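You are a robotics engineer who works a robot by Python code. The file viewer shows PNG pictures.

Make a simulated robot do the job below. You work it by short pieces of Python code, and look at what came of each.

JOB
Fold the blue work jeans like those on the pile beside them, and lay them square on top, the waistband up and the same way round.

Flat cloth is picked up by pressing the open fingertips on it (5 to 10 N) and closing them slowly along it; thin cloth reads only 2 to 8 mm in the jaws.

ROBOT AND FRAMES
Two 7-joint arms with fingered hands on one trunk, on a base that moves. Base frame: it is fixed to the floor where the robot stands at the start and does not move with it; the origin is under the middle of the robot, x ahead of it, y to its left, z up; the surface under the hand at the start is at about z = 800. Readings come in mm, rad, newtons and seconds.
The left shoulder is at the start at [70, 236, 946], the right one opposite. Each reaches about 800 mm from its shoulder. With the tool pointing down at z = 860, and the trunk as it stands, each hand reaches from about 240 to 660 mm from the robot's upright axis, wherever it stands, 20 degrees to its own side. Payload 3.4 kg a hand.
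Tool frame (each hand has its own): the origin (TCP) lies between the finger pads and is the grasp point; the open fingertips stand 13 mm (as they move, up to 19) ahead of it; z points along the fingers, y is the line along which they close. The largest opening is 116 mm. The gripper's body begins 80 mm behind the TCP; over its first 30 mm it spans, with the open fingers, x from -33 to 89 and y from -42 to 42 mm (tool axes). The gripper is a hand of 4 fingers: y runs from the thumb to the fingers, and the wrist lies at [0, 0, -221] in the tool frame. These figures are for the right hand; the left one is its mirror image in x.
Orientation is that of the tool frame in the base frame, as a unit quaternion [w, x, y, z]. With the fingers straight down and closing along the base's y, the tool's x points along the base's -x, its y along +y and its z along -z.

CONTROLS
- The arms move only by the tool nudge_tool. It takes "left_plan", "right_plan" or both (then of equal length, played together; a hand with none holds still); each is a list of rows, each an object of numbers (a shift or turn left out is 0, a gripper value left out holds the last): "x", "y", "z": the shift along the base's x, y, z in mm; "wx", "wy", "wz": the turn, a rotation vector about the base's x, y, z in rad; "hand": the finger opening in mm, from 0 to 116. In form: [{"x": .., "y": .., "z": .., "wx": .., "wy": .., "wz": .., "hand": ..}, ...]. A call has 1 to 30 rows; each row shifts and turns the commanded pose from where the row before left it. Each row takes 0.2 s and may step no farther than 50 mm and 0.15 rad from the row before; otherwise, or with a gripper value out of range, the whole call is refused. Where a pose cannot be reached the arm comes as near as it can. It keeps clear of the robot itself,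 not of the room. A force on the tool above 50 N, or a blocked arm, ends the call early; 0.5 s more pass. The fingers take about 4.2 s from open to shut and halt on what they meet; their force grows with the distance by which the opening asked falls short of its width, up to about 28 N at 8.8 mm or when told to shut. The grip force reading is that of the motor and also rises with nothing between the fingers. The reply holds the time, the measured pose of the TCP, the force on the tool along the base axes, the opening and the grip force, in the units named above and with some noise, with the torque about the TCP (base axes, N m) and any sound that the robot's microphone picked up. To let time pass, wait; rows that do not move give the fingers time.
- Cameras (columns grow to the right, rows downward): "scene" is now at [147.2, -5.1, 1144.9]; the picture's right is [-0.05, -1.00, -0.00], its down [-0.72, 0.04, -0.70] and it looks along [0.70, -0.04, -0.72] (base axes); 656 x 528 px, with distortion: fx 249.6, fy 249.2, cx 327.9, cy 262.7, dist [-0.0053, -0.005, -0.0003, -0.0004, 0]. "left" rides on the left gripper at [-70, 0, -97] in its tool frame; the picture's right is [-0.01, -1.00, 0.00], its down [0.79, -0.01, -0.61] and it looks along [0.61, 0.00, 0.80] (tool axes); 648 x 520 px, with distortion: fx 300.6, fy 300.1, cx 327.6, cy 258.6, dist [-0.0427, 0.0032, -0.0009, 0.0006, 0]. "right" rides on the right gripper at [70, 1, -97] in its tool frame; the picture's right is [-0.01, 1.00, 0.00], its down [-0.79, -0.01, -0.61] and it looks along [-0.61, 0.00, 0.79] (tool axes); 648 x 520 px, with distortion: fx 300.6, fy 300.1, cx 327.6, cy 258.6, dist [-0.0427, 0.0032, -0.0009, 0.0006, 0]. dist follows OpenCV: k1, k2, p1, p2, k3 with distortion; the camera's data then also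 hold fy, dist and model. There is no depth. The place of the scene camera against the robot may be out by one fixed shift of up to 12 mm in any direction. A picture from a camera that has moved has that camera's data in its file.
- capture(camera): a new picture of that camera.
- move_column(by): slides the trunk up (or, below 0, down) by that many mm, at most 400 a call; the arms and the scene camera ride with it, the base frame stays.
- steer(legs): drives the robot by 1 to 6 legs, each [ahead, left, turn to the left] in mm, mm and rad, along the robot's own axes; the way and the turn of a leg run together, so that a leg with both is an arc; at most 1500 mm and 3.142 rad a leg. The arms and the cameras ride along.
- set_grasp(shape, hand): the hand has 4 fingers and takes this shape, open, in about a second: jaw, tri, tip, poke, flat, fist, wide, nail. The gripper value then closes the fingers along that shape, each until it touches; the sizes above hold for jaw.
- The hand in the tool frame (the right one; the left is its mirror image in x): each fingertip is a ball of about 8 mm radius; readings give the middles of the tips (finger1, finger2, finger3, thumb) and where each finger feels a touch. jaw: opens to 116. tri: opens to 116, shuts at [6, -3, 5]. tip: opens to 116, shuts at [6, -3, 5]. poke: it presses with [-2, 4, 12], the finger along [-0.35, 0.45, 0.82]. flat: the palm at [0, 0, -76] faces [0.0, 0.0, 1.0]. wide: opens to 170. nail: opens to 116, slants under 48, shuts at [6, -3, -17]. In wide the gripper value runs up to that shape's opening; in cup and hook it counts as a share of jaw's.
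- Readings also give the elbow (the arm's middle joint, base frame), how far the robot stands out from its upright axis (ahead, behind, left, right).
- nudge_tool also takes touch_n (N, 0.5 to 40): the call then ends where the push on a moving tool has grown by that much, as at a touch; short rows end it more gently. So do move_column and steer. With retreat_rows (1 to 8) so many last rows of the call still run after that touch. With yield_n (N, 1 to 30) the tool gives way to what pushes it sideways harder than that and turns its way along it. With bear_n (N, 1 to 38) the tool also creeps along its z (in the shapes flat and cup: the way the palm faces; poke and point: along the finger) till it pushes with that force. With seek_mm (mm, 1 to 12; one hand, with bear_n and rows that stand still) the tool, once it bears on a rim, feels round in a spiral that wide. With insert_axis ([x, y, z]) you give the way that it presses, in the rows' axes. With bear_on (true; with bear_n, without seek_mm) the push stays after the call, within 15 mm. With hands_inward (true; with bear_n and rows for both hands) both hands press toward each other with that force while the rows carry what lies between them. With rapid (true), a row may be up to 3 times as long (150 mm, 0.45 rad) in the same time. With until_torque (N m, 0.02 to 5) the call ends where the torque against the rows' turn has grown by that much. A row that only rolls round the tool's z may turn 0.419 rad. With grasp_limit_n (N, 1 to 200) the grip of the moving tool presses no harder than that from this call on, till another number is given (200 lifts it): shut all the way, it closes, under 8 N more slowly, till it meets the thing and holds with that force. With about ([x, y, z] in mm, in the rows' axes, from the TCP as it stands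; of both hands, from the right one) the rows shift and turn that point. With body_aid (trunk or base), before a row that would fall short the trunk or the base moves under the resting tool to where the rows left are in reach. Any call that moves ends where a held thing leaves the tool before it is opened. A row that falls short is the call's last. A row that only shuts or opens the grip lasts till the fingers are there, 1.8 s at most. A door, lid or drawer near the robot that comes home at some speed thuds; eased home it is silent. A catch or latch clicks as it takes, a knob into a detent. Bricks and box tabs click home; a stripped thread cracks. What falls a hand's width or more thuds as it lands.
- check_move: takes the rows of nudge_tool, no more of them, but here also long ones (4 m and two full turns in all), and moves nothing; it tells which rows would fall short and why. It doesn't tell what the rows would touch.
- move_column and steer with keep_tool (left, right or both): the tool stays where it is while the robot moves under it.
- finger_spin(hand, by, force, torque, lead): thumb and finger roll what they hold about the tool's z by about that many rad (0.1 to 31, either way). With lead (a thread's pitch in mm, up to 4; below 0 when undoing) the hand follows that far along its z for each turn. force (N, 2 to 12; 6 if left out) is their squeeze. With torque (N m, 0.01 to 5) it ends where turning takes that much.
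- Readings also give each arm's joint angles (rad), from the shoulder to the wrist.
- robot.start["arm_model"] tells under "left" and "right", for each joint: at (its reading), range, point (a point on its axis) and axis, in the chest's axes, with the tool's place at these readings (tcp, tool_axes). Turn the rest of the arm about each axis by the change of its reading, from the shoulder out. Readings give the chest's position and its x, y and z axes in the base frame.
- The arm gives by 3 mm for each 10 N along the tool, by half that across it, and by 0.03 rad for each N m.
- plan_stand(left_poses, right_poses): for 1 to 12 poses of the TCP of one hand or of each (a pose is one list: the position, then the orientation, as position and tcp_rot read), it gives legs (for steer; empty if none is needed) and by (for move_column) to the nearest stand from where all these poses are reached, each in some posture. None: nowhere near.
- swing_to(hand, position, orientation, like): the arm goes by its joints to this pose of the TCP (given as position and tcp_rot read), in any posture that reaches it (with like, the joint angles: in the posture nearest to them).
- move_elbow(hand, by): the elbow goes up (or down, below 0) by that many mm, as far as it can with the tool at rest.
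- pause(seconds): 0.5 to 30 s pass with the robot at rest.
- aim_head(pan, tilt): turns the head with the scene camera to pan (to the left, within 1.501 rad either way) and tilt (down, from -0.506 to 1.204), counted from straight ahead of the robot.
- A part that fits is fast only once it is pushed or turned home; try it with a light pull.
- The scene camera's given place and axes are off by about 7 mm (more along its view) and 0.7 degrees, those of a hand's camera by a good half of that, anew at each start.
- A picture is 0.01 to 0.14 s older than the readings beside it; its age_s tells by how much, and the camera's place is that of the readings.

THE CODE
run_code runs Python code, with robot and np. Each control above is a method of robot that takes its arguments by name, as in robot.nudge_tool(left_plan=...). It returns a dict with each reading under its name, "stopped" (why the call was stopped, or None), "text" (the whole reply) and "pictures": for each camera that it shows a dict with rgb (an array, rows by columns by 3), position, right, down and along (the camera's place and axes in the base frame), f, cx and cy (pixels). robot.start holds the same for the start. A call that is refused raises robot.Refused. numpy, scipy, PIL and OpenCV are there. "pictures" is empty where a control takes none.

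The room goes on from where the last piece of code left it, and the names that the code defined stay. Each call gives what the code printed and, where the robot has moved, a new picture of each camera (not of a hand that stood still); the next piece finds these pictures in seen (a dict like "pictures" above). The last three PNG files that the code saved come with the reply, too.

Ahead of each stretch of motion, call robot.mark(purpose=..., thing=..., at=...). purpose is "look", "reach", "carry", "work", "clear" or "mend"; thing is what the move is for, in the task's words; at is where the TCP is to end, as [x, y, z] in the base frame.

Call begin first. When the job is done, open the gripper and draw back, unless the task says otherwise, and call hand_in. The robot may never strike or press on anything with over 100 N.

Request:
begin()

```text
The code runs in /workdir/runs/start0.
clock: 0.0
left_position: [436.4, 171.2, 1114.3]
left_tcp_rot: [-0.001, -0.001, 1.0, 0.0]
left_force: [0.0, 0.0, 0.0]
left_wrist_torque: [0.0, 0.0, 0.0]
left_grip_width: 115.9
left_finger_force: 0.1
left_shape: jaw
left_fingertips: [[-19.1, 65.6, 5.3], [18.7, 66.5, 5.7], [19.3, -66.5, 5.2], [-19.2, -65.8, 5.4]]
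left_joint angles: [2.728, 0.265, -2.306, 0.969, -0.532, 2.009, -1.061]
left_elbow: [196.0, 287.0, 1185.0]
right_position: [373.1, -173.7, 1041.1]
right_tcp_rot: [-0.001, 0.001, 1.0, 0.001]
right_force: [0.0, 0.0, 0.0]
right_wrist_torque: [0.0, 0.0, 0.0]
right_grip_width: 115.9
right_finger_force: 0.0
right_shape: jaw
right_fingertips: [[18.2, 66.5, 4.5], [-19.2, 65.9, 5.6], [-19.5, -66.0, 5.6], [18.7, -65.9, 4.9]]
right_joint angles: [2.761, 0.637, -2.075, 1.613, -0.663, 1.845, 2.429]
right_elbow: [170.0, -379.0, 1159.0]
trunk travel left (down, up): [-453.0, 487.0]
robot x, y, heading: [2.1, -3.0, -0.001]
stands out: [530.0, 260.0, 360.0, 460.0]
chest position: [2.1, -0.2, 946.1]
chest axes: [[1.0, 0.0, -0.0022], [0.0, 1.0, 0.0002], [0.0022, -0.0002, 1.0]]
head pan, tilt: [-0.051, 0.798]
at 0 s; pictures: scene, right, left
```

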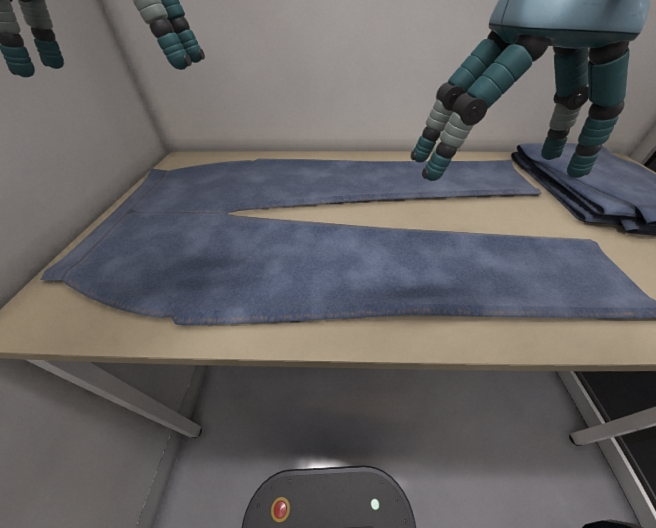

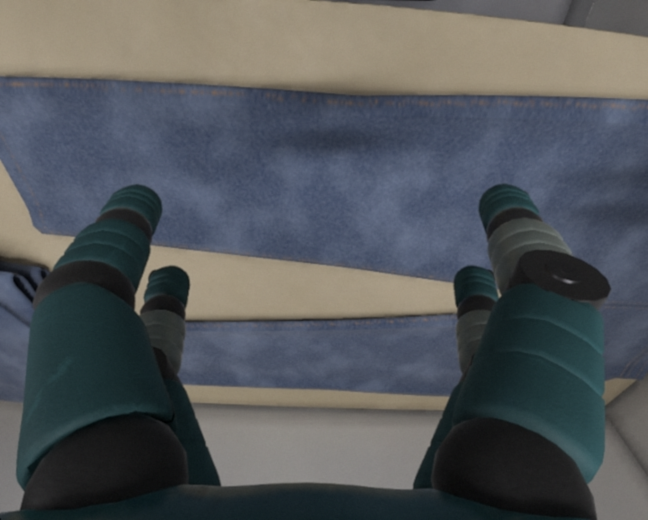

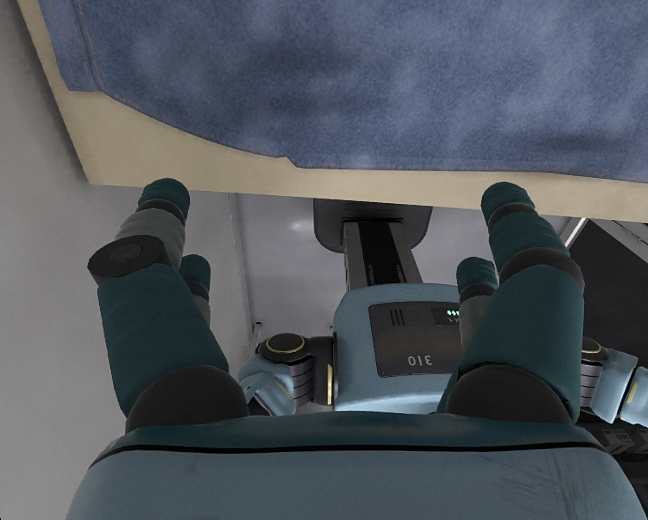

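```python
import numpy as np, cv2
from PIL import Image
print(robot.start.keys())
for k,p in robot.start['pictures'].items():
    print(k,{a:b for a,b in p.items() if a!='rgb'})
print(robot.start['arm_model'])
def save(p,name,box=None,s=2):
    im=Image.fromarray(np.asarray(p['rgb']).astype(np.uint8))
    if box: im=im.crop(box)
    im=im.resize((int(im.width*s),int(im.height*s)),Image.LANCZOS); im.save(name)
save(robot.start['pictures']['scene'],'s0.png',(0,100,656,400),2.5)
save(robot.start['pictures']['scene'],'s1.png',(480,120,656,260),6)
```

```text
dict_keys(['stopped', 'text', 'clock', 'left_position', 'left_tcp_rot', 'left_force', 'left_wrist_torque', 'left_grip_width', 'left_finger_force', 'left_shape', 'left_fingertips', 'left_joint angles', 'left_elbow', 'right_position', 'right_tcp_rot', 'right_force', 'right_wrist_torque', 'right_grip_width', 'right_finger_force', 'right_shape', 'right_fingertips', 'right_joint angles', 'right_elbow', 'trunk travel left (down, up)', 'robot x, y, heading', 'stands out', 'chest position', 'chest axes', 'head pan, tilt', 'pictures', 'arm_model'])
scene {'position': array([ 147.2,   -5.1, 1144.9]), 'right': array([-5.070e-02, -9.987e-01, -1.000e-04]), 'down': array([-0.7166,  0.0365, -0.6965]), 'along': array([ 0.6956, -0.0352, -0.7175]), 'f': 249.6, 'cx': 327.9, 'cy': 262.7, 'fy': 249.2, 'dist': array([-0.0053, -0.005 , -0.0003, -0.0004,  0.    ]), 'model': 'radial', 'age_s': 0.04}
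right {'position': array([ 304.3, -173.5, 1139. ]), 'right': array([0.008 , 0.9999, 0.0012]), 'down': array([ 0.7951, -0.0071,  0.6065]), 'along': array([ 0.6065, -0.0039, -0.7951]), 'f': 300.6, 'cx': 327.6, 'cy': 258.6, 'fy': 300.1, 'dist': array([-0.0427,  0.0032, -0.0009,  0.0006,  0.    ]), 'model': 'radial', 'age_s': 0.021}
left {'position': array([ 507. ,  171.7, 1211. ]), 'right': array([ 1.190e-02, -9.999e-01,  4.000e-04]), 'down': array([-0.7945, -0.0093,  0.6071]), 'along': array([-0.6071, -0.0076, -0.7946]), 'f': 300.6, 'cx': 327.6, 'cy': 258.6, 'fy': 300.1, 'dist': array([-0.0427,  0.0032, -0.0009,  0.0006,  0.    ]), 'model': 'radial', 'age_s': 0.024}
{'left': {'at': [2.72778, 0.26564, -2.30628, 0.96813, -0.53285, 2.00957, -1.06116], 'range': [[-1.15192, 2.96706], [-0.40143, 2.56563], [-2.56563, 2.56563], [0.03491, 2.51327], [-2.86234, 2.86234], [-2.00713, 2.00713], [-3.00197, 3.00197]], 'point': [[67.9, 169.4, 0.2], [67.9, 236.3, 0.2], [99.6, 257.9, 72.7], [193.4, 287.7, 239.5], [267.9, 262.7, 303.3], [430.9, 171.8, 391.5], [431.0, 171.8, 336.5]], 'axis': [[0.0, -1.0, 0.0002], [-0.9165, 0.0001, 0.4], [-0.386, -0.2627, -0.8843], [0.6091, 0.6473, -0.4582], [-0.7895, 0.4406, -0.4272], [0.4868, 0.8735, 0.0013], [-0.0029, 0.0001, 1.0]], 'slides': [False, False, False, False, False, False, False], 'tcp': [431.5, 171.7, 170.0], 'tool_axes': [[-1.0, -0.0012, -0.0029], [-0.0012, 1.0, -0.0001], [0.0029, -0.0001, -1.0]]}, 'right': {'at': [2.76041, 0.63652, -2.0752, 1.61181, -0.66288, 1.84481, 2.4295], 'range': [[-1.15192, 2.96706], [-0.40143, 2.56563], [-2.56563, 2.56563], [0.03491, 2.51327], [-2.86234, 2.86234], [-2.00713, 2.00713], [-3.00197, 3.00197]], 'point': [[67.9, -169.0, 0.3], [67.9, -235.9, 0.3], [92.3, -284.6, 61.6], [167.7, -378.2, 213.4], [238.0, -323.7,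 261.7], [367.8, -173.5, 318.2], [368.0, -173.4, 263.2]], 'axis': [[0.0, -1.0, 0.0002], [0.929, -0.0001, -0.37], [0.2975, -0.5943, 0.7472], [-0.707, 0.3888, 0.5907], [0.6288, 0.7278, 0.2735], [-0.7564, 0.6541, -0.0015], [0.0032, 0.0014, -1.0]], 'slides': [False, False, False, False, False, False, False], 'tcp': [368.5, -173.2, 96.8], 'tool_axes': [[-1.0, 0.0009, -0.0032], [0.0009, 1.0, 0.0014], [0.0032, 0.0014, -1.0]]}}
at 0 s; pictures: s0.png, s1.png
```

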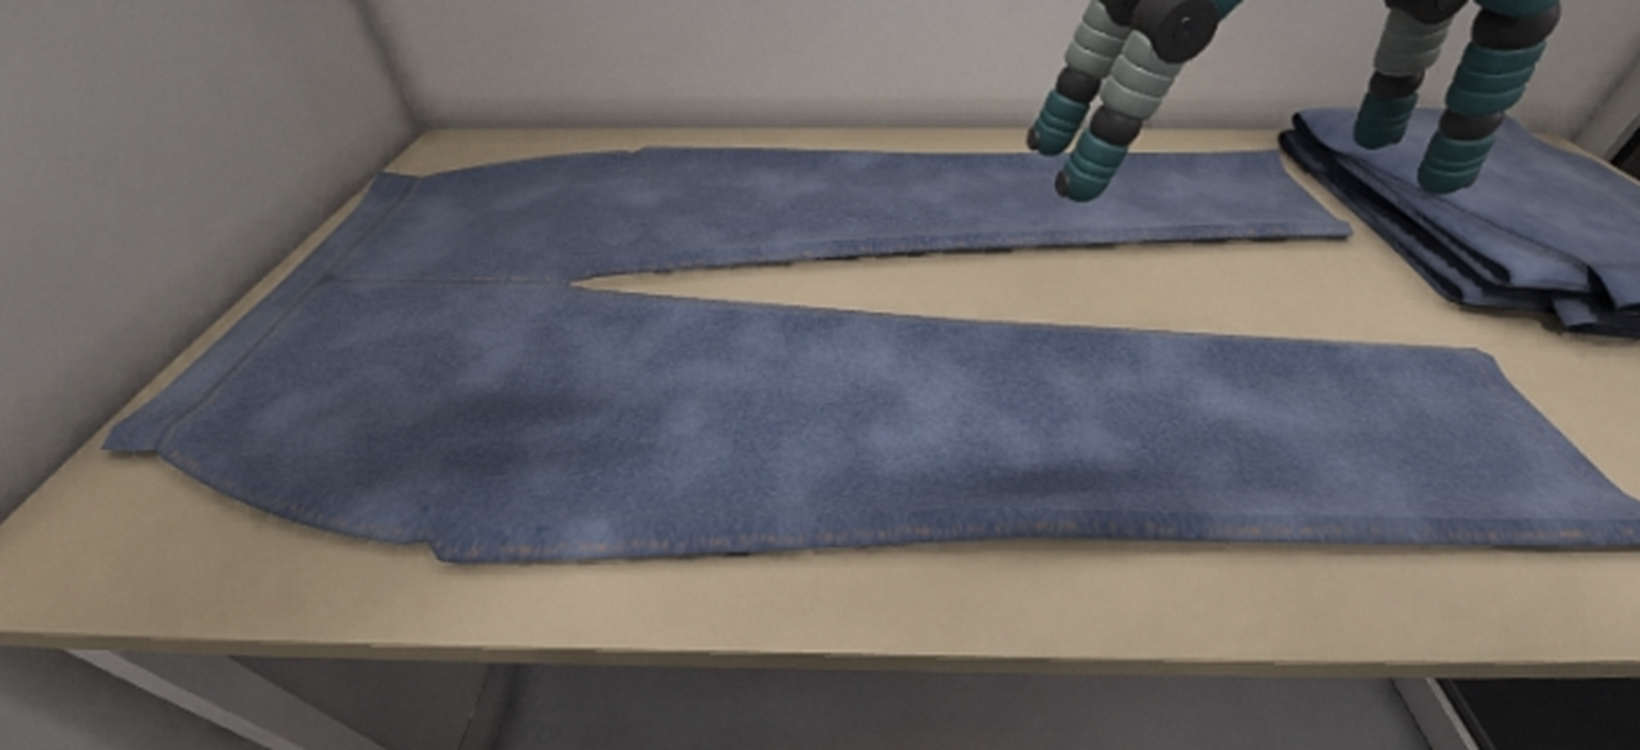

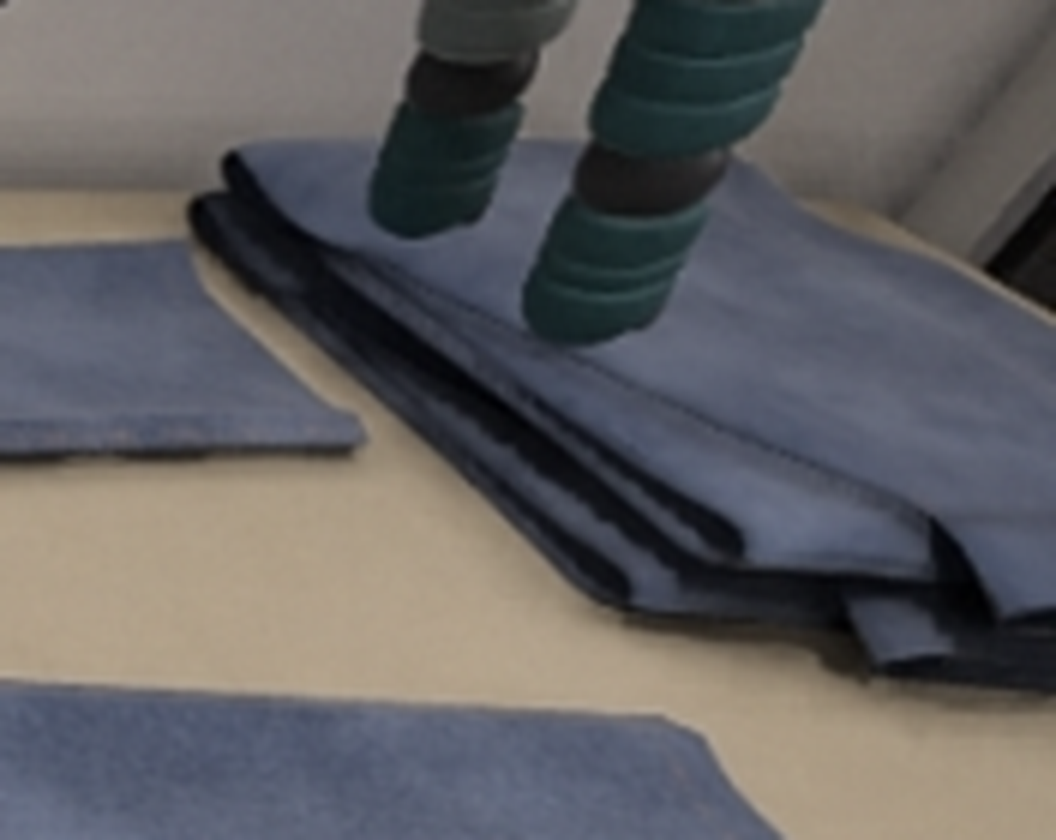

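```python
def Kd(p):
    return np.array([[p['f'],0,p['cx']],[0,p.get('fy',p['f']),p['cy']],[0,0,1]]),np.array(p.get('dist',[0]*5),float)
def Rm(p): return np.array([p['right'],p['down'],p['along']],float)
def ray(p,u,v):
    K,d=Kd(p); n=cv2.undistortPoints(np.array([[[u,v]]],float),K,d)[0,0]
    r=Rm(p).T@np.array([n[0],n[1],1]); return r/np.linalg.norm(r)
def px(p,u,v,z=800):
    r=ray(p,u,v); o=np.array(p['position'],float); return o+r*(z-o[2])/r[2]
def proj(p,P):
    P=np.asarray(P,float).reshape(-1,3); K,d=Kd(p)
    c=(P-np.array(p['position']))@Rm(p).T
    x=c[:,0]/c[:,2]; y=c[:,1]/c[:,2]; r2=x*x+y*y
    k=1+d[0]*r2+d[1]*r2*r2+d[4]*r2**3
    xd=x*k+2*d[2]*x*y+d[3]*(r2+2*x*x); yd=y*k+d[2]*(r2+2*y*y)+2*d[3]*x*y
    uv=np.c_[K[0,0]*xd+K[0,2],K[1,1]*yd+K[1,2]]
    uv[(c[:,2]<=1)|(r2>3.6)]=-1e4
    return uv
def ortho(p,name=None,z=800,xr=(200,1000),yr=(-1100,600),s=0.9,grid=100):
    xs=np.arange(xr[1],xr[0],-1/s); ys=np.arange(yr[1],yr[0],-1/s)
    X,Y=np.meshgrid(xs,ys,indexing='ij')
    uv=proj(p,np.c_[X.ravel(),Y.ravel(),np.full(X.size,z)]).astype(np.float32)
    im=cv2.remap(np.asarray(p['rgb']).astype(np.uint8),uv[:,0].reshape(X.shape),uv[:,1].reshape(X.shape),cv2.INTER_CUBIC)
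    im=np.ascontiguousarray(im)
    if grid:
        ov=im.copy()
        for x in range(int(np.ceil(xr[0]/grid))*grid,xr[1]+1,grid):
            r=int((xr[1]-x)*s); cv2.line(ov,(0,r),(im.shape[1],r),(255,255,0),1)
        for y in range(int(np.ceil(yr[0]/grid))*grid,yr[1]+1,grid):
            c=int((yr[1]-y)*s); cv2.line(ov,(c,0),(c,im.shape[0]),(255,255,0),1)
        im=cv2.addWeighted(im,0.75,ov,0.25,0)
        for x in range(int(np.ceil(xr[0]/grid))*grid,xr[1]+1,grid):
            r=int((xr[1]-x)*s); cv2.putText(im,str(x),(2,r-2),0,0.45,(255,60,60),1)
        for y in range(int(np.ceil(yr[0]/grid))*grid,yr[1]+1,grid):
            c=int((yr[1]-y)*s); cv2.putText(im,str(y),(c+2,12),0,0.45,(255,60,60),1)
    if name: Image.fromarray(im).save(name)
    return im
P0=robot.start['pictures']
ortho(P0['scene'],'o0.png'); ortho(P0['right'],'o1.png'); ortho(P0['left'],'o2.png')
```

```text
at 0 s; pictures: o0.png, o1.png, o2.png
```

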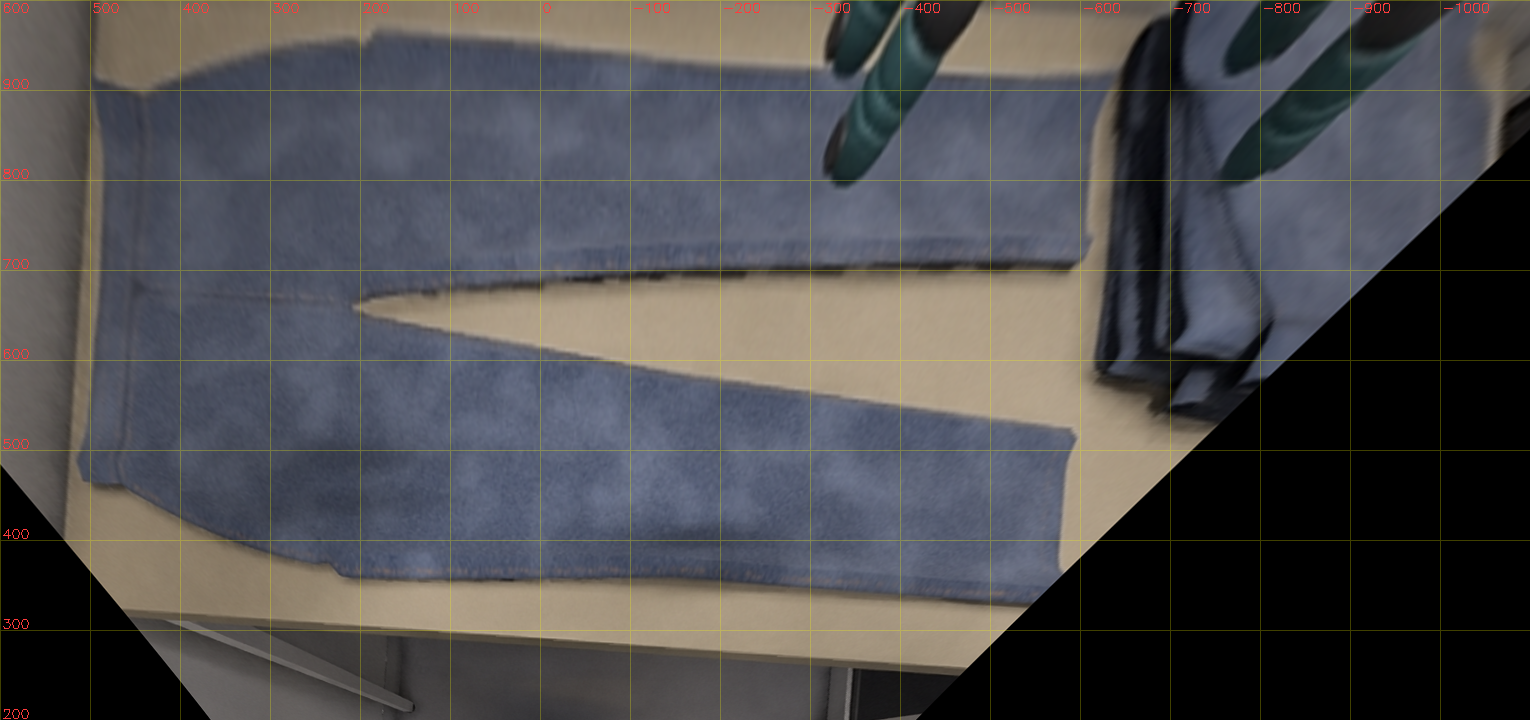

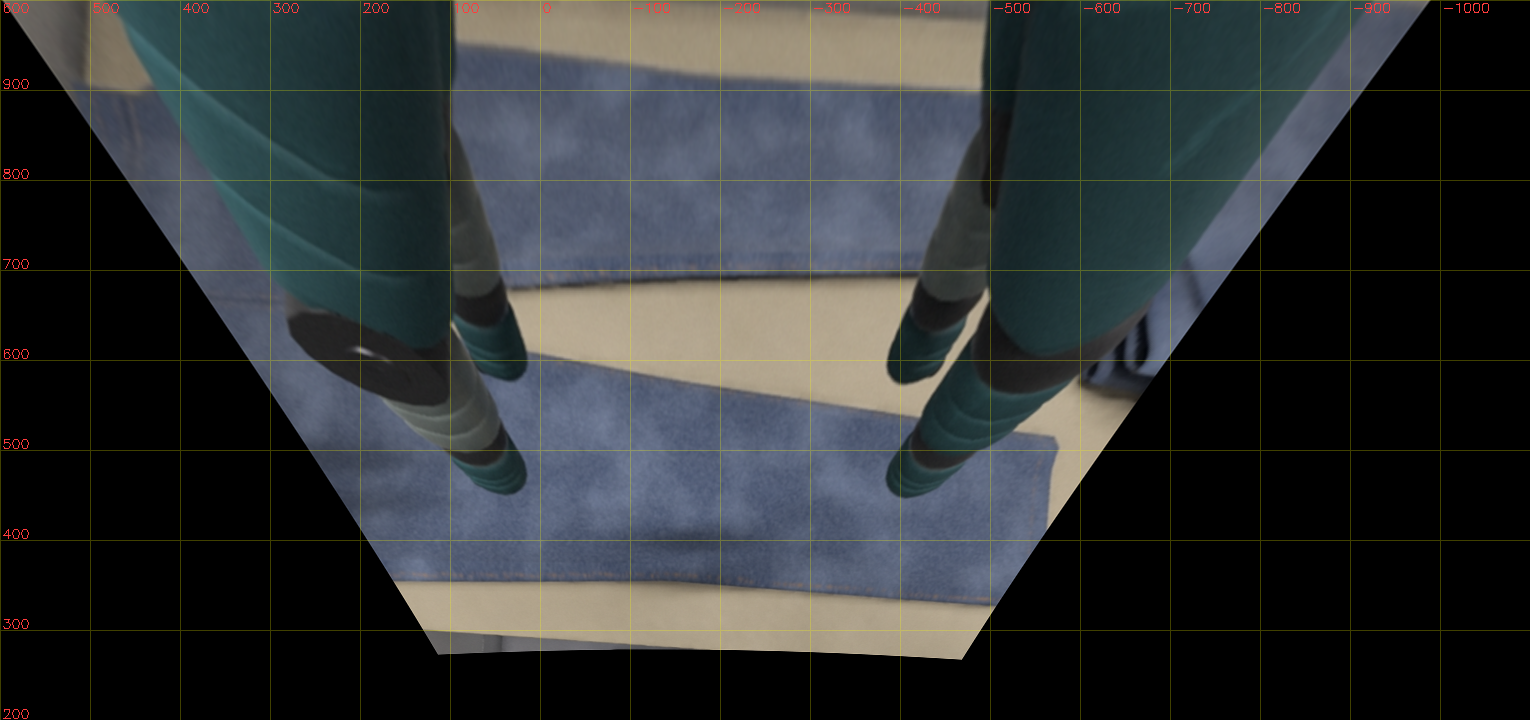

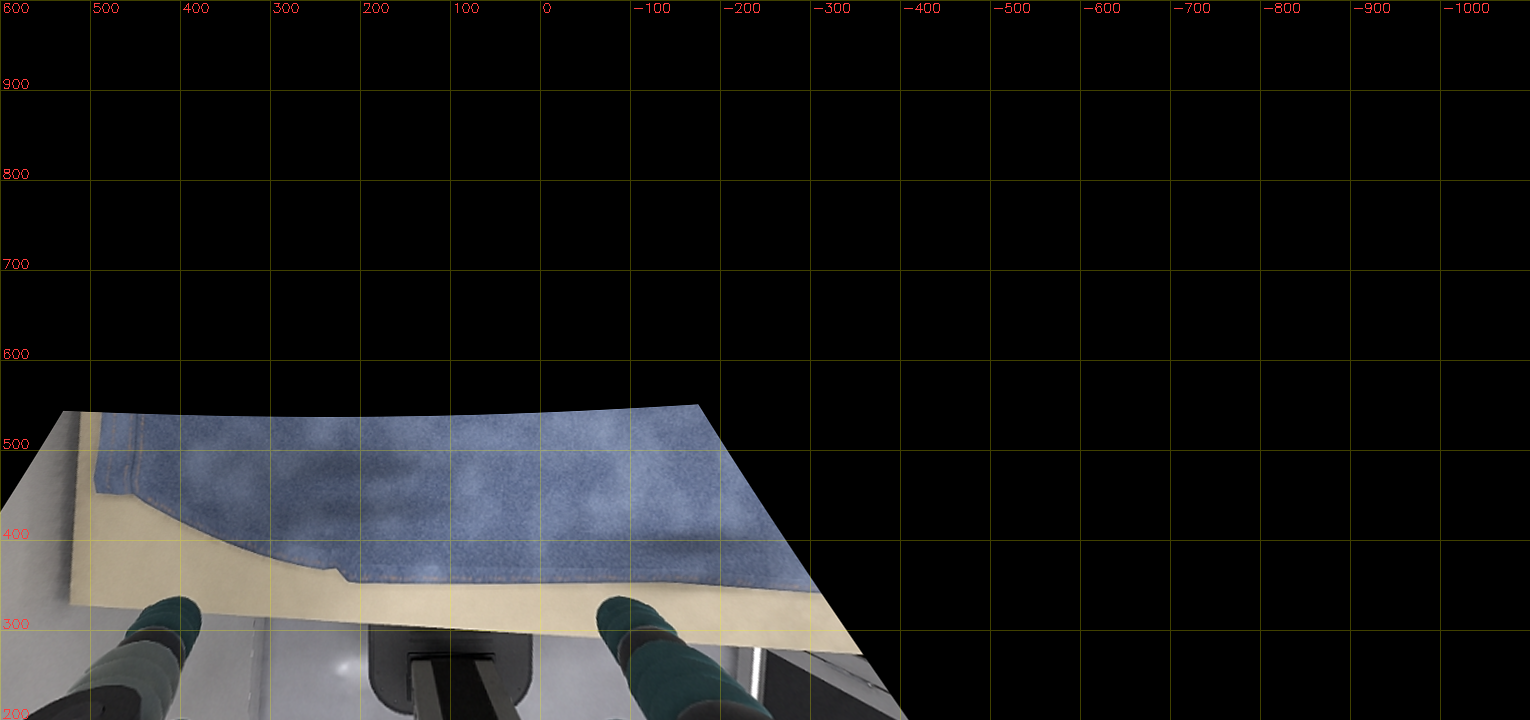

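```python
ortho(P0['scene'],'o0.png',z=0,xr=(-100,1200),yr=(-1500,1000),s=0.55)
save(P0['left'],'l0.png',(200,170,648,440),3.2)
save(P0['scene'],'s1.png',(0,340,656,528),2.4)
for u,v in [(195,432),(575,438),(205,368),(560,373),(640,520),(330,467)]:
    print(u,v,px(P0['scene'],u,v,0).round())
for u,v in [(0,358),(656,366),(170,152),(600,153)]:
    print(u,v,px(P0['scene'],u,v,800).round())
```

```text
195 432 [370. 498.   0.]
575 438 [ 268. -963.    0.]
205 368 [618. 530.   0.]
560 373 [  510. -1072.     0.]
640 520 [   22. -1029.     0.]
330 467 [239. -17.   0.]
0 358 [315. 457. 800.]
656 366 [ 255. -473.  800.]
170 152 [1035.  489.  800.]
600 153 [ 964. -993.  800.]
at 0 s; pictures: o0.png, l0.png, s1.png
```

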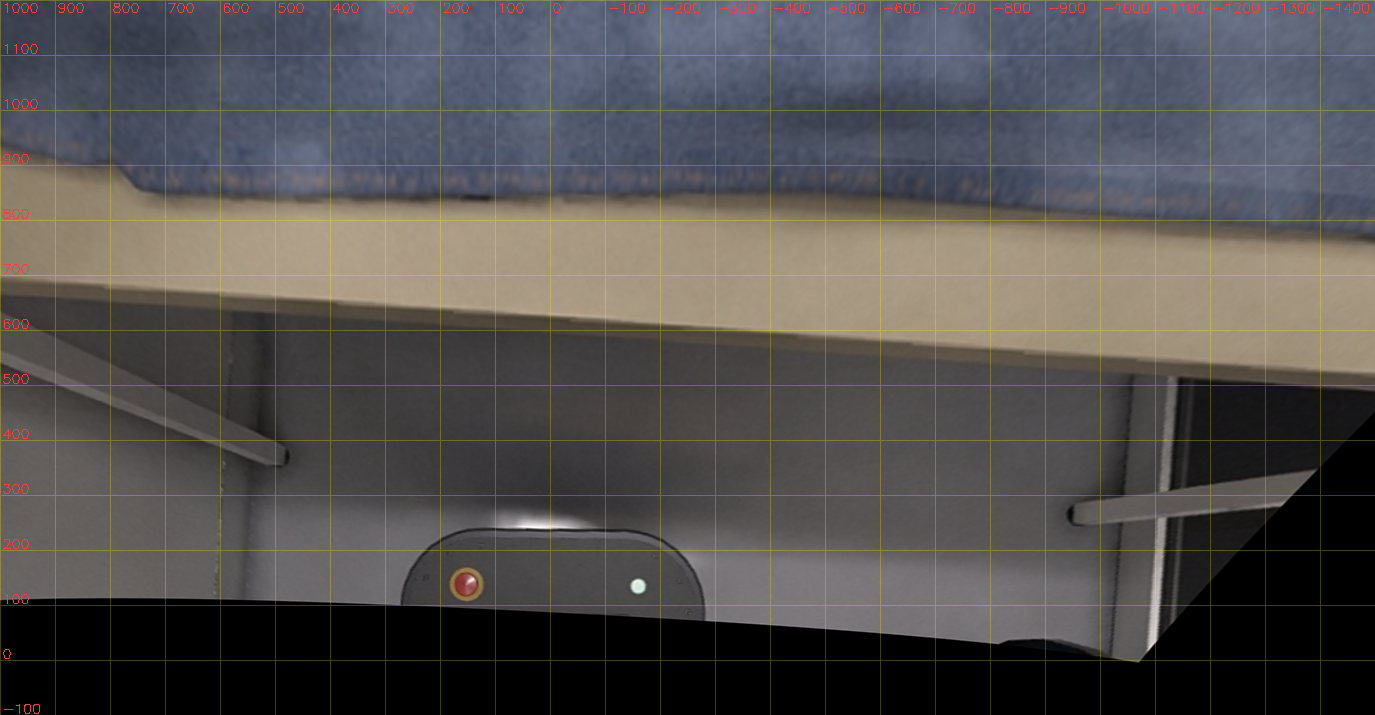

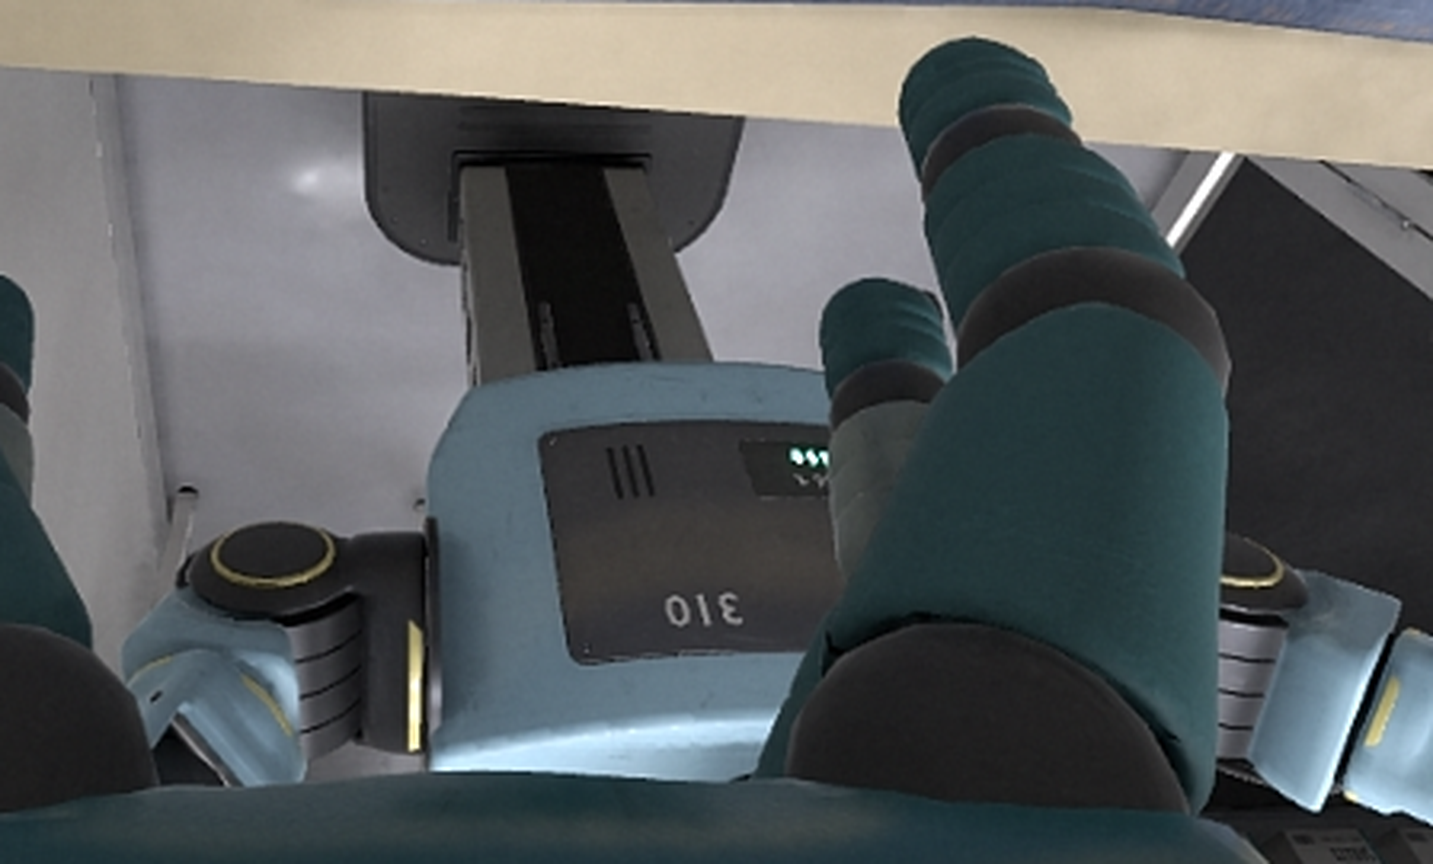

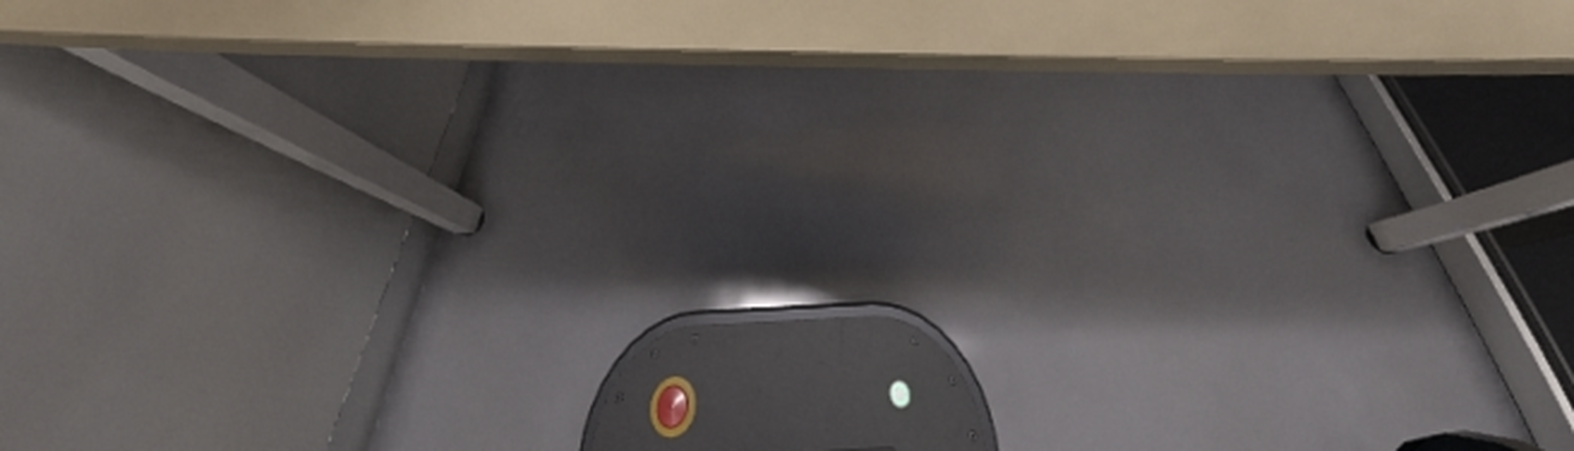

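```python
robot.mark(purpose="look",thing="pile of folded jeans",at=[373,-174,1041])
r=robot.aim_head(pan=-0.85,tilt=0.65)
print(r['text'])
p=robot.capture(camera='scene')['pictures']['scene']; P1=p
print({a:b for a,b in p.items() if a!='rgb'})
save(p,'s1.png',None,2)
```

```text
clock: 1.5
left_position: [436.6, 170.9, 1113.9]
left_tcp_rot: [-0.001, -0.001, 1.0, 0.0]
left_force: [0.0, 0.2, 0.0]
left_wrist_torque: [-0.02, -0.01, 0.0]
left_grip_width: 115.9
left_finger_force: 0.1
left_shape: jaw
left_fingertips: [[-19.1, 65.6, 5.3], [18.7, 66.5, 5.7], [19.3, -66.5, 5.2], [-19.2, -65.8, 5.4]]
left_joint angles: [2.726, 0.265, -2.306, 0.967, -0.532, 2.009, -1.061]
left_elbow: [196.0, 287.0, 1185.0]
right_position: [373.4, -173.8, 1041.1]
right_tcp_rot: [-0.001, 0.001, 1.0, 0.001]
right_force: [-0.4, 0.0, 0.0]
right_wrist_torque: [0.0, -0.04, 0.0]
right_grip_width: 115.9
right_finger_force: 0.0
right_shape: jaw
right_fingertips: [[18.2, 66.5, 4.5], [-19.2, 65.9, 5.6], [-19.5, -66.0, 5.6], [18.7, -65.9, 4.9]]
right_joint angles: [2.759, 0.635, -2.075, 1.609, -0.663, 1.845, 2.428]
right_elbow: [171.0, -378.0, 1159.0]
trunk travel left (down, up): [-453.0, 487.0]
robot x, y, heading: [2.1, -3.0, -0.001]
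stands out: [530.0, 260.0, 360.0, 450.0]
chest position: [2.1, -0.3, 946.1]
chest axes: [[1.0, 0.0, -0.0022], [0.0, 1.0, 0.0003], [0.0022, -0.0003, 1.0]]
head pan, tilt: [-0.848, 0.649]
{'position': array([ 120.5,  -77.6, 1159.7]), 'right': array([-0.7507, -0.6607,  0.0015]), 'down': array([-0.401 ,  0.4538, -0.7958]), 'along': array([ 0.5251, -0.598 , -0.6056]), 'f': 249.6, 'cx': 327.9, 'cy': 262.7, 'fy': 249.2, 'dist': array([-0.0053, -0.005 , -0.0003, -0.0004,  0.    ]), 'model': 'radial', 'age_s': 0.043}
at 2 s; pictures: scene, s1.png
```

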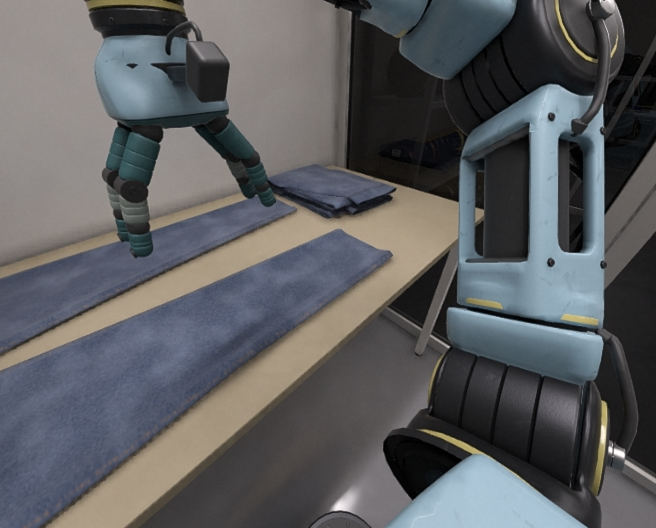

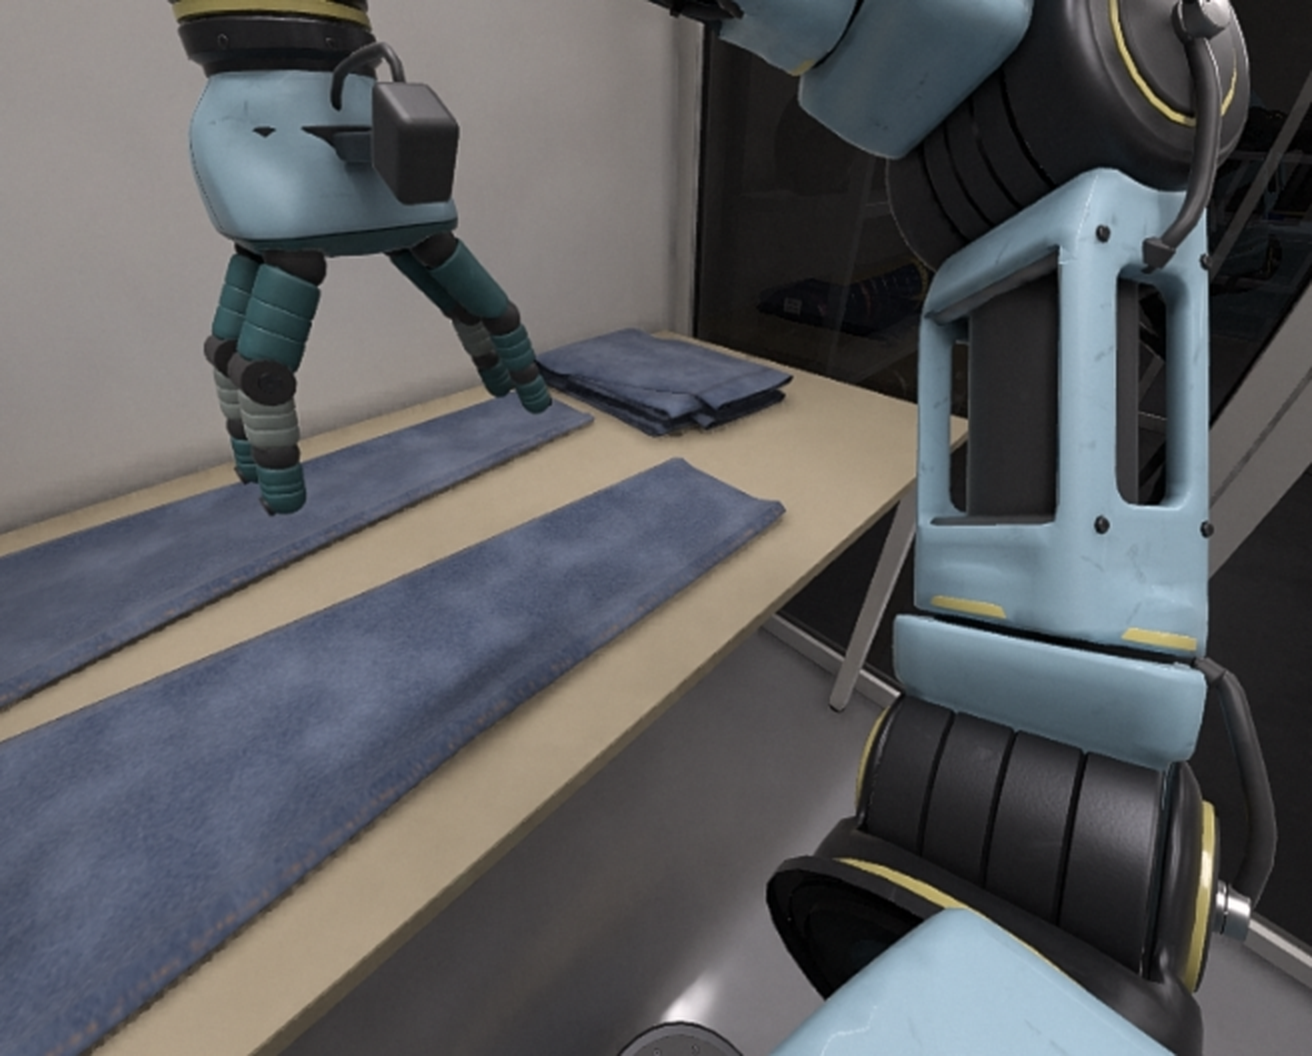

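```python
def cap(cam,n=6):
    ps=[robot.capture(camera=cam)['pictures'][cam] for _ in range(n)]
    p=dict(ps[-1]); p['rgb']=np.mean([np.asarray(q['rgb'],float) for q in ps],0).round().astype(np.uint8); return p
def saveg(p,name,box=None,s=2,g=0.6):
    q=dict(p); q['rgb']=(255*(np.asarray(p['rgb'])/255.)**g).astype(np.uint8); save(q,name,box,s)
P1=cap('scene',8)
saveg(P1,'s1.png',(255,150,415,235),9)
ortho(P1,'o0.png',z=800,xr=(200,1050),yr=(-1100,-300),s=1.2)
ortho(P1,'o1.png',z=845,xr=(200,1050),yr=(-1100,-300),s=1.2)
```

```text
at 2 s; pictures: s1.png, o0.png, o1.png
```

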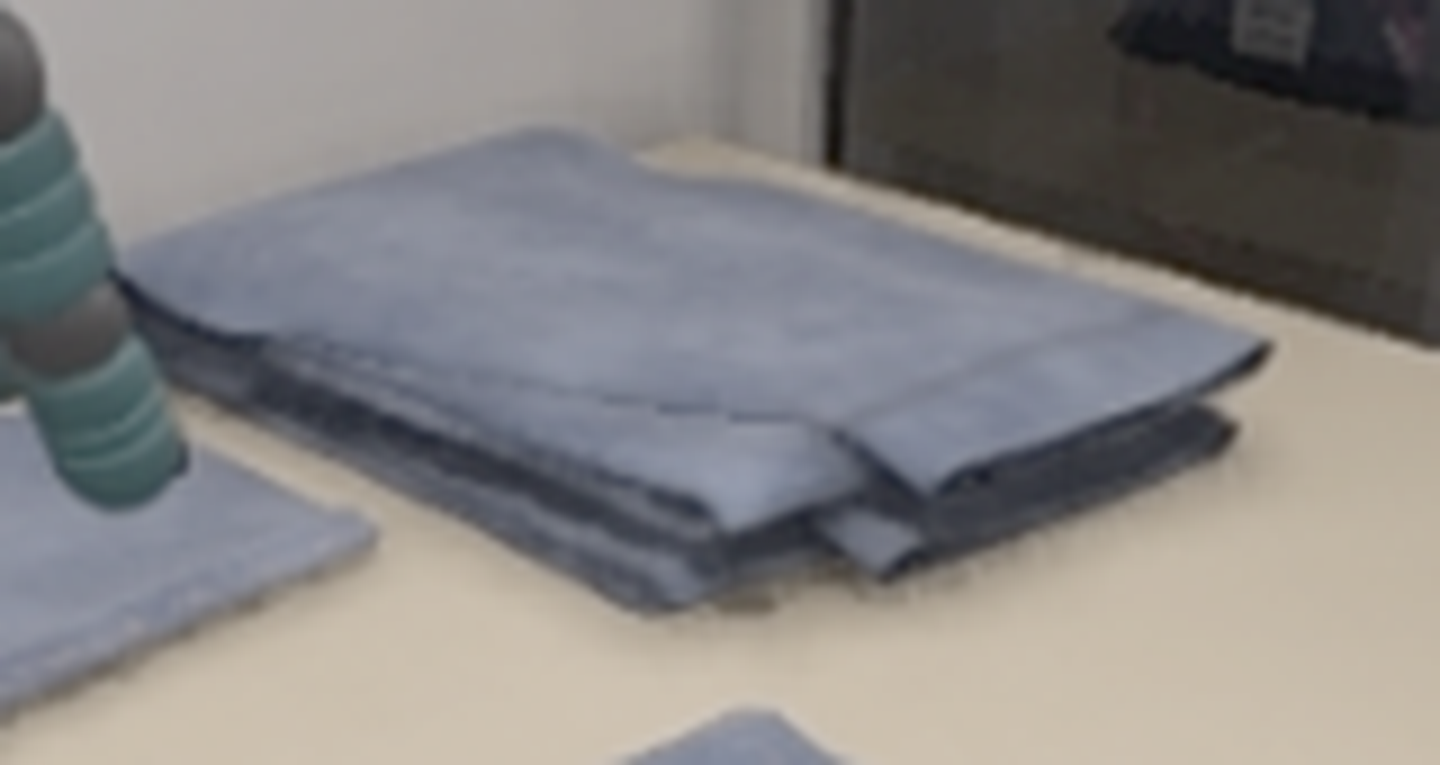

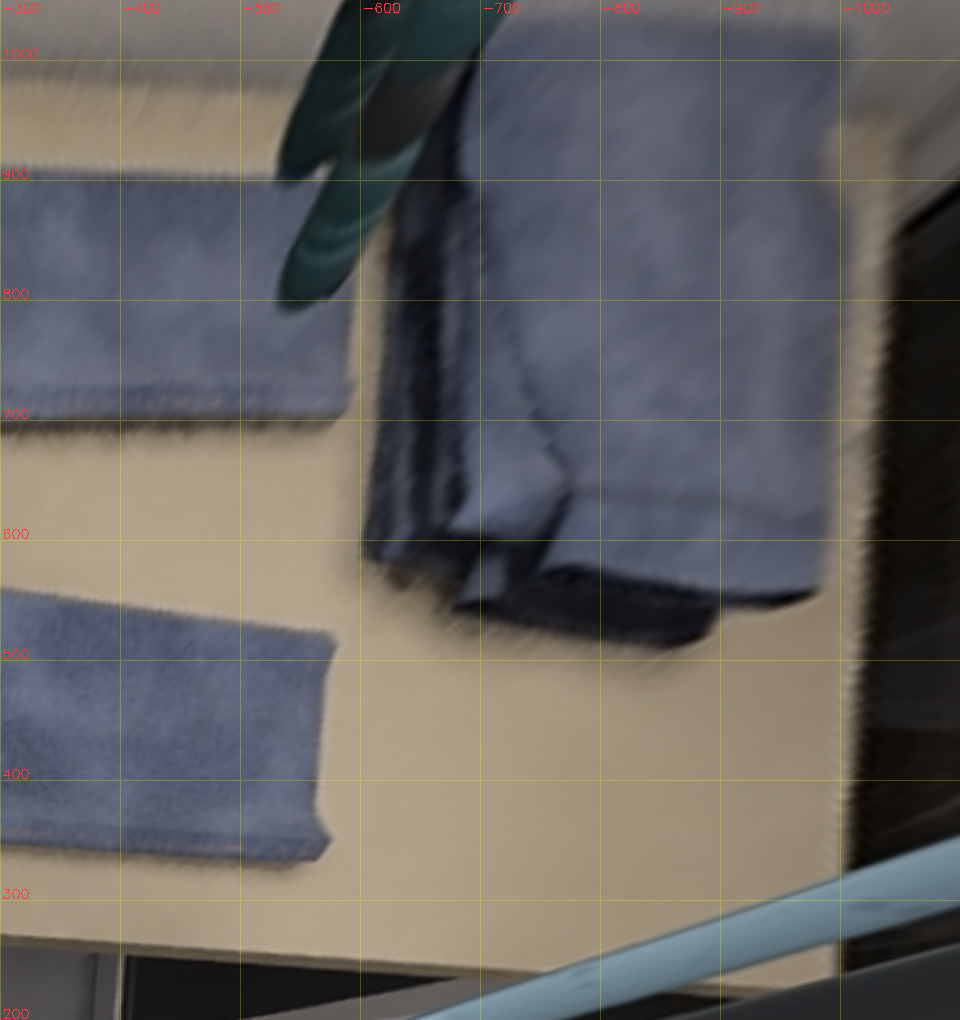

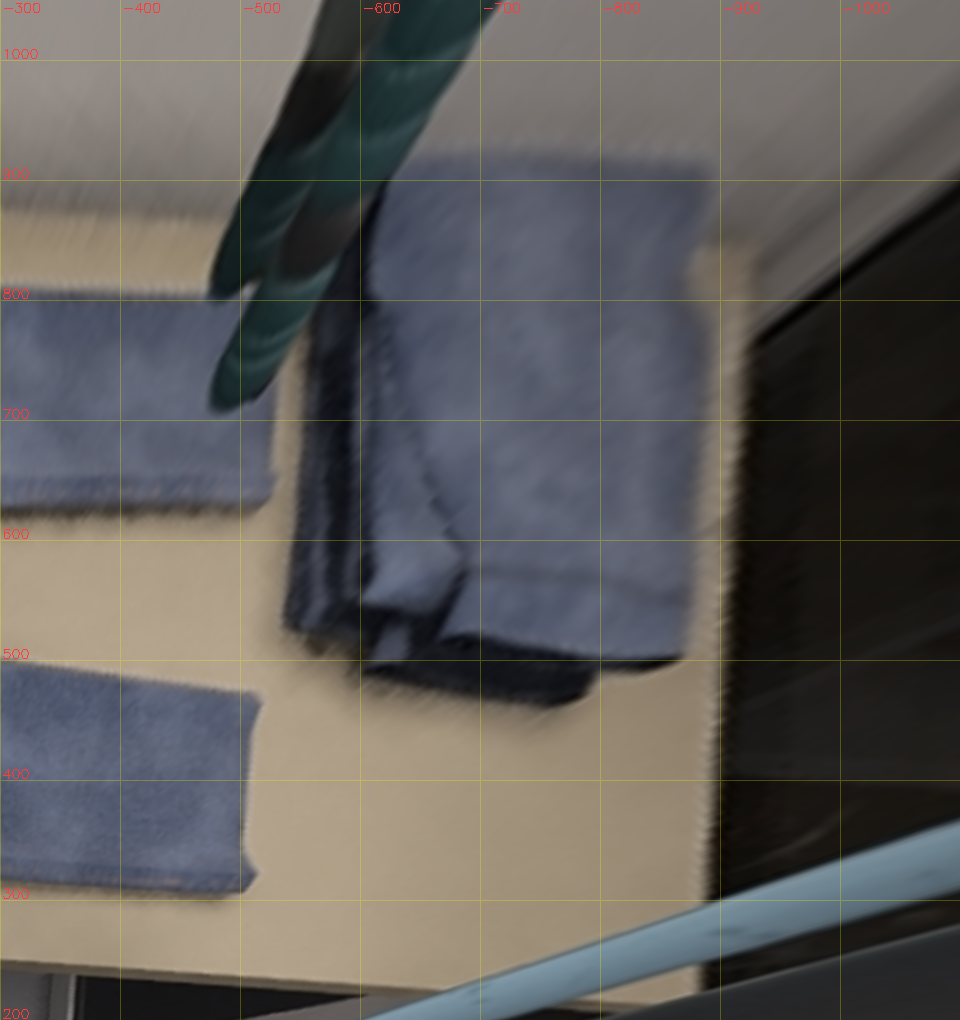

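```python
def pxy(p,u,v,y=0):
    r=ray(p,u,v); o=np.array(p['position'],float); return o+r*(y-o[1])/r[1]
L=P0['left']
for nm,(a,b) in dict(text=(703,610),bottom=(660,362),colbase=(553,160),coltop=(592,365),paneltop=(680,420)).items():
    print(nm,pxy(L,200+a/3.2,170+b/3.2,-1).round())
def pxx(p,u,v,x):
    r=ray(p,u,v); o=np.array(p['position'],float); return o+r*(x-o[0])/r[0]
for x in (60,100,130,160):
    print(x,[pxx(L,200+a/3.2,170+b/3.2,x).round() for a,b in [(660,362),(470,390),(428,480),(538,435),(570,662)]])
saveg(P0['scene'],'s1.png',(490,130,656,245),9,0.5)
from scipy.spatial.transform import Rotation as Rot
def q2R(q): return Rot.from_quat([q[1],q[2],q[3],q[0]])
def R2q(R): x,y,z,w=R.as_quat(); return [w,x,y,z]
DOWN=q2R([0,0,1,0])
for tilt in (0,0.3,0.5,0.7):
    Rl=Rot.from_rotvec([0,-tilt,0])*DOWN
    try:
        r=robot.plan_stand(left_poses=[[880,440,812]+R2q(Rl)],right_poses=[[880,-520,812]+R2q(Rl)])
        print(tilt,r['text'])
    except Exception as e: print(tilt,e)
```

```text
text [ 34.  -1. 895.]
bottom [ 80.  -1. 736.]
colbase [-46.  -1. 251.]
coltop [-75.  -1. 568.]
paneltop [ 83.  -1. 793.]
60 [array([ 60.,  -9., 714.]), array([ 60., 125., 743.]), array([ 60., 154., 822.]), array([ 60.,  84., 784.]), array([ 60.,  84., 943.])]
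100 [array([100.,   7., 758.]), array([100., 129., 785.]), array([100., 156., 857.]), array([100.,  91., 822.]), array([100.,  92., 967.])]
130 [array([130.,  19., 791.]), array([130., 132., 816.]), array([130., 157., 883.]), array([130.,  97., 851.]), array([130.,  98., 985.])]
160 [array([160.,  31., 825.]), array([160., 135., 848.]), array([160., 158., 909.]), array([160., 103., 879.]), array([ 160.,  104., 1003.])]
0 legs: None
by: None
0.3 legs: [[300.0, 0.0, 0.0]]
by: 100.0
0.5 legs: [[300.0, -75.0, 0.0]]
by: 100.0
0.7 legs: [[300.0, -75.0, 0.0]]
by: 100.0
at 2 s; pictures: scene, s1.png
```

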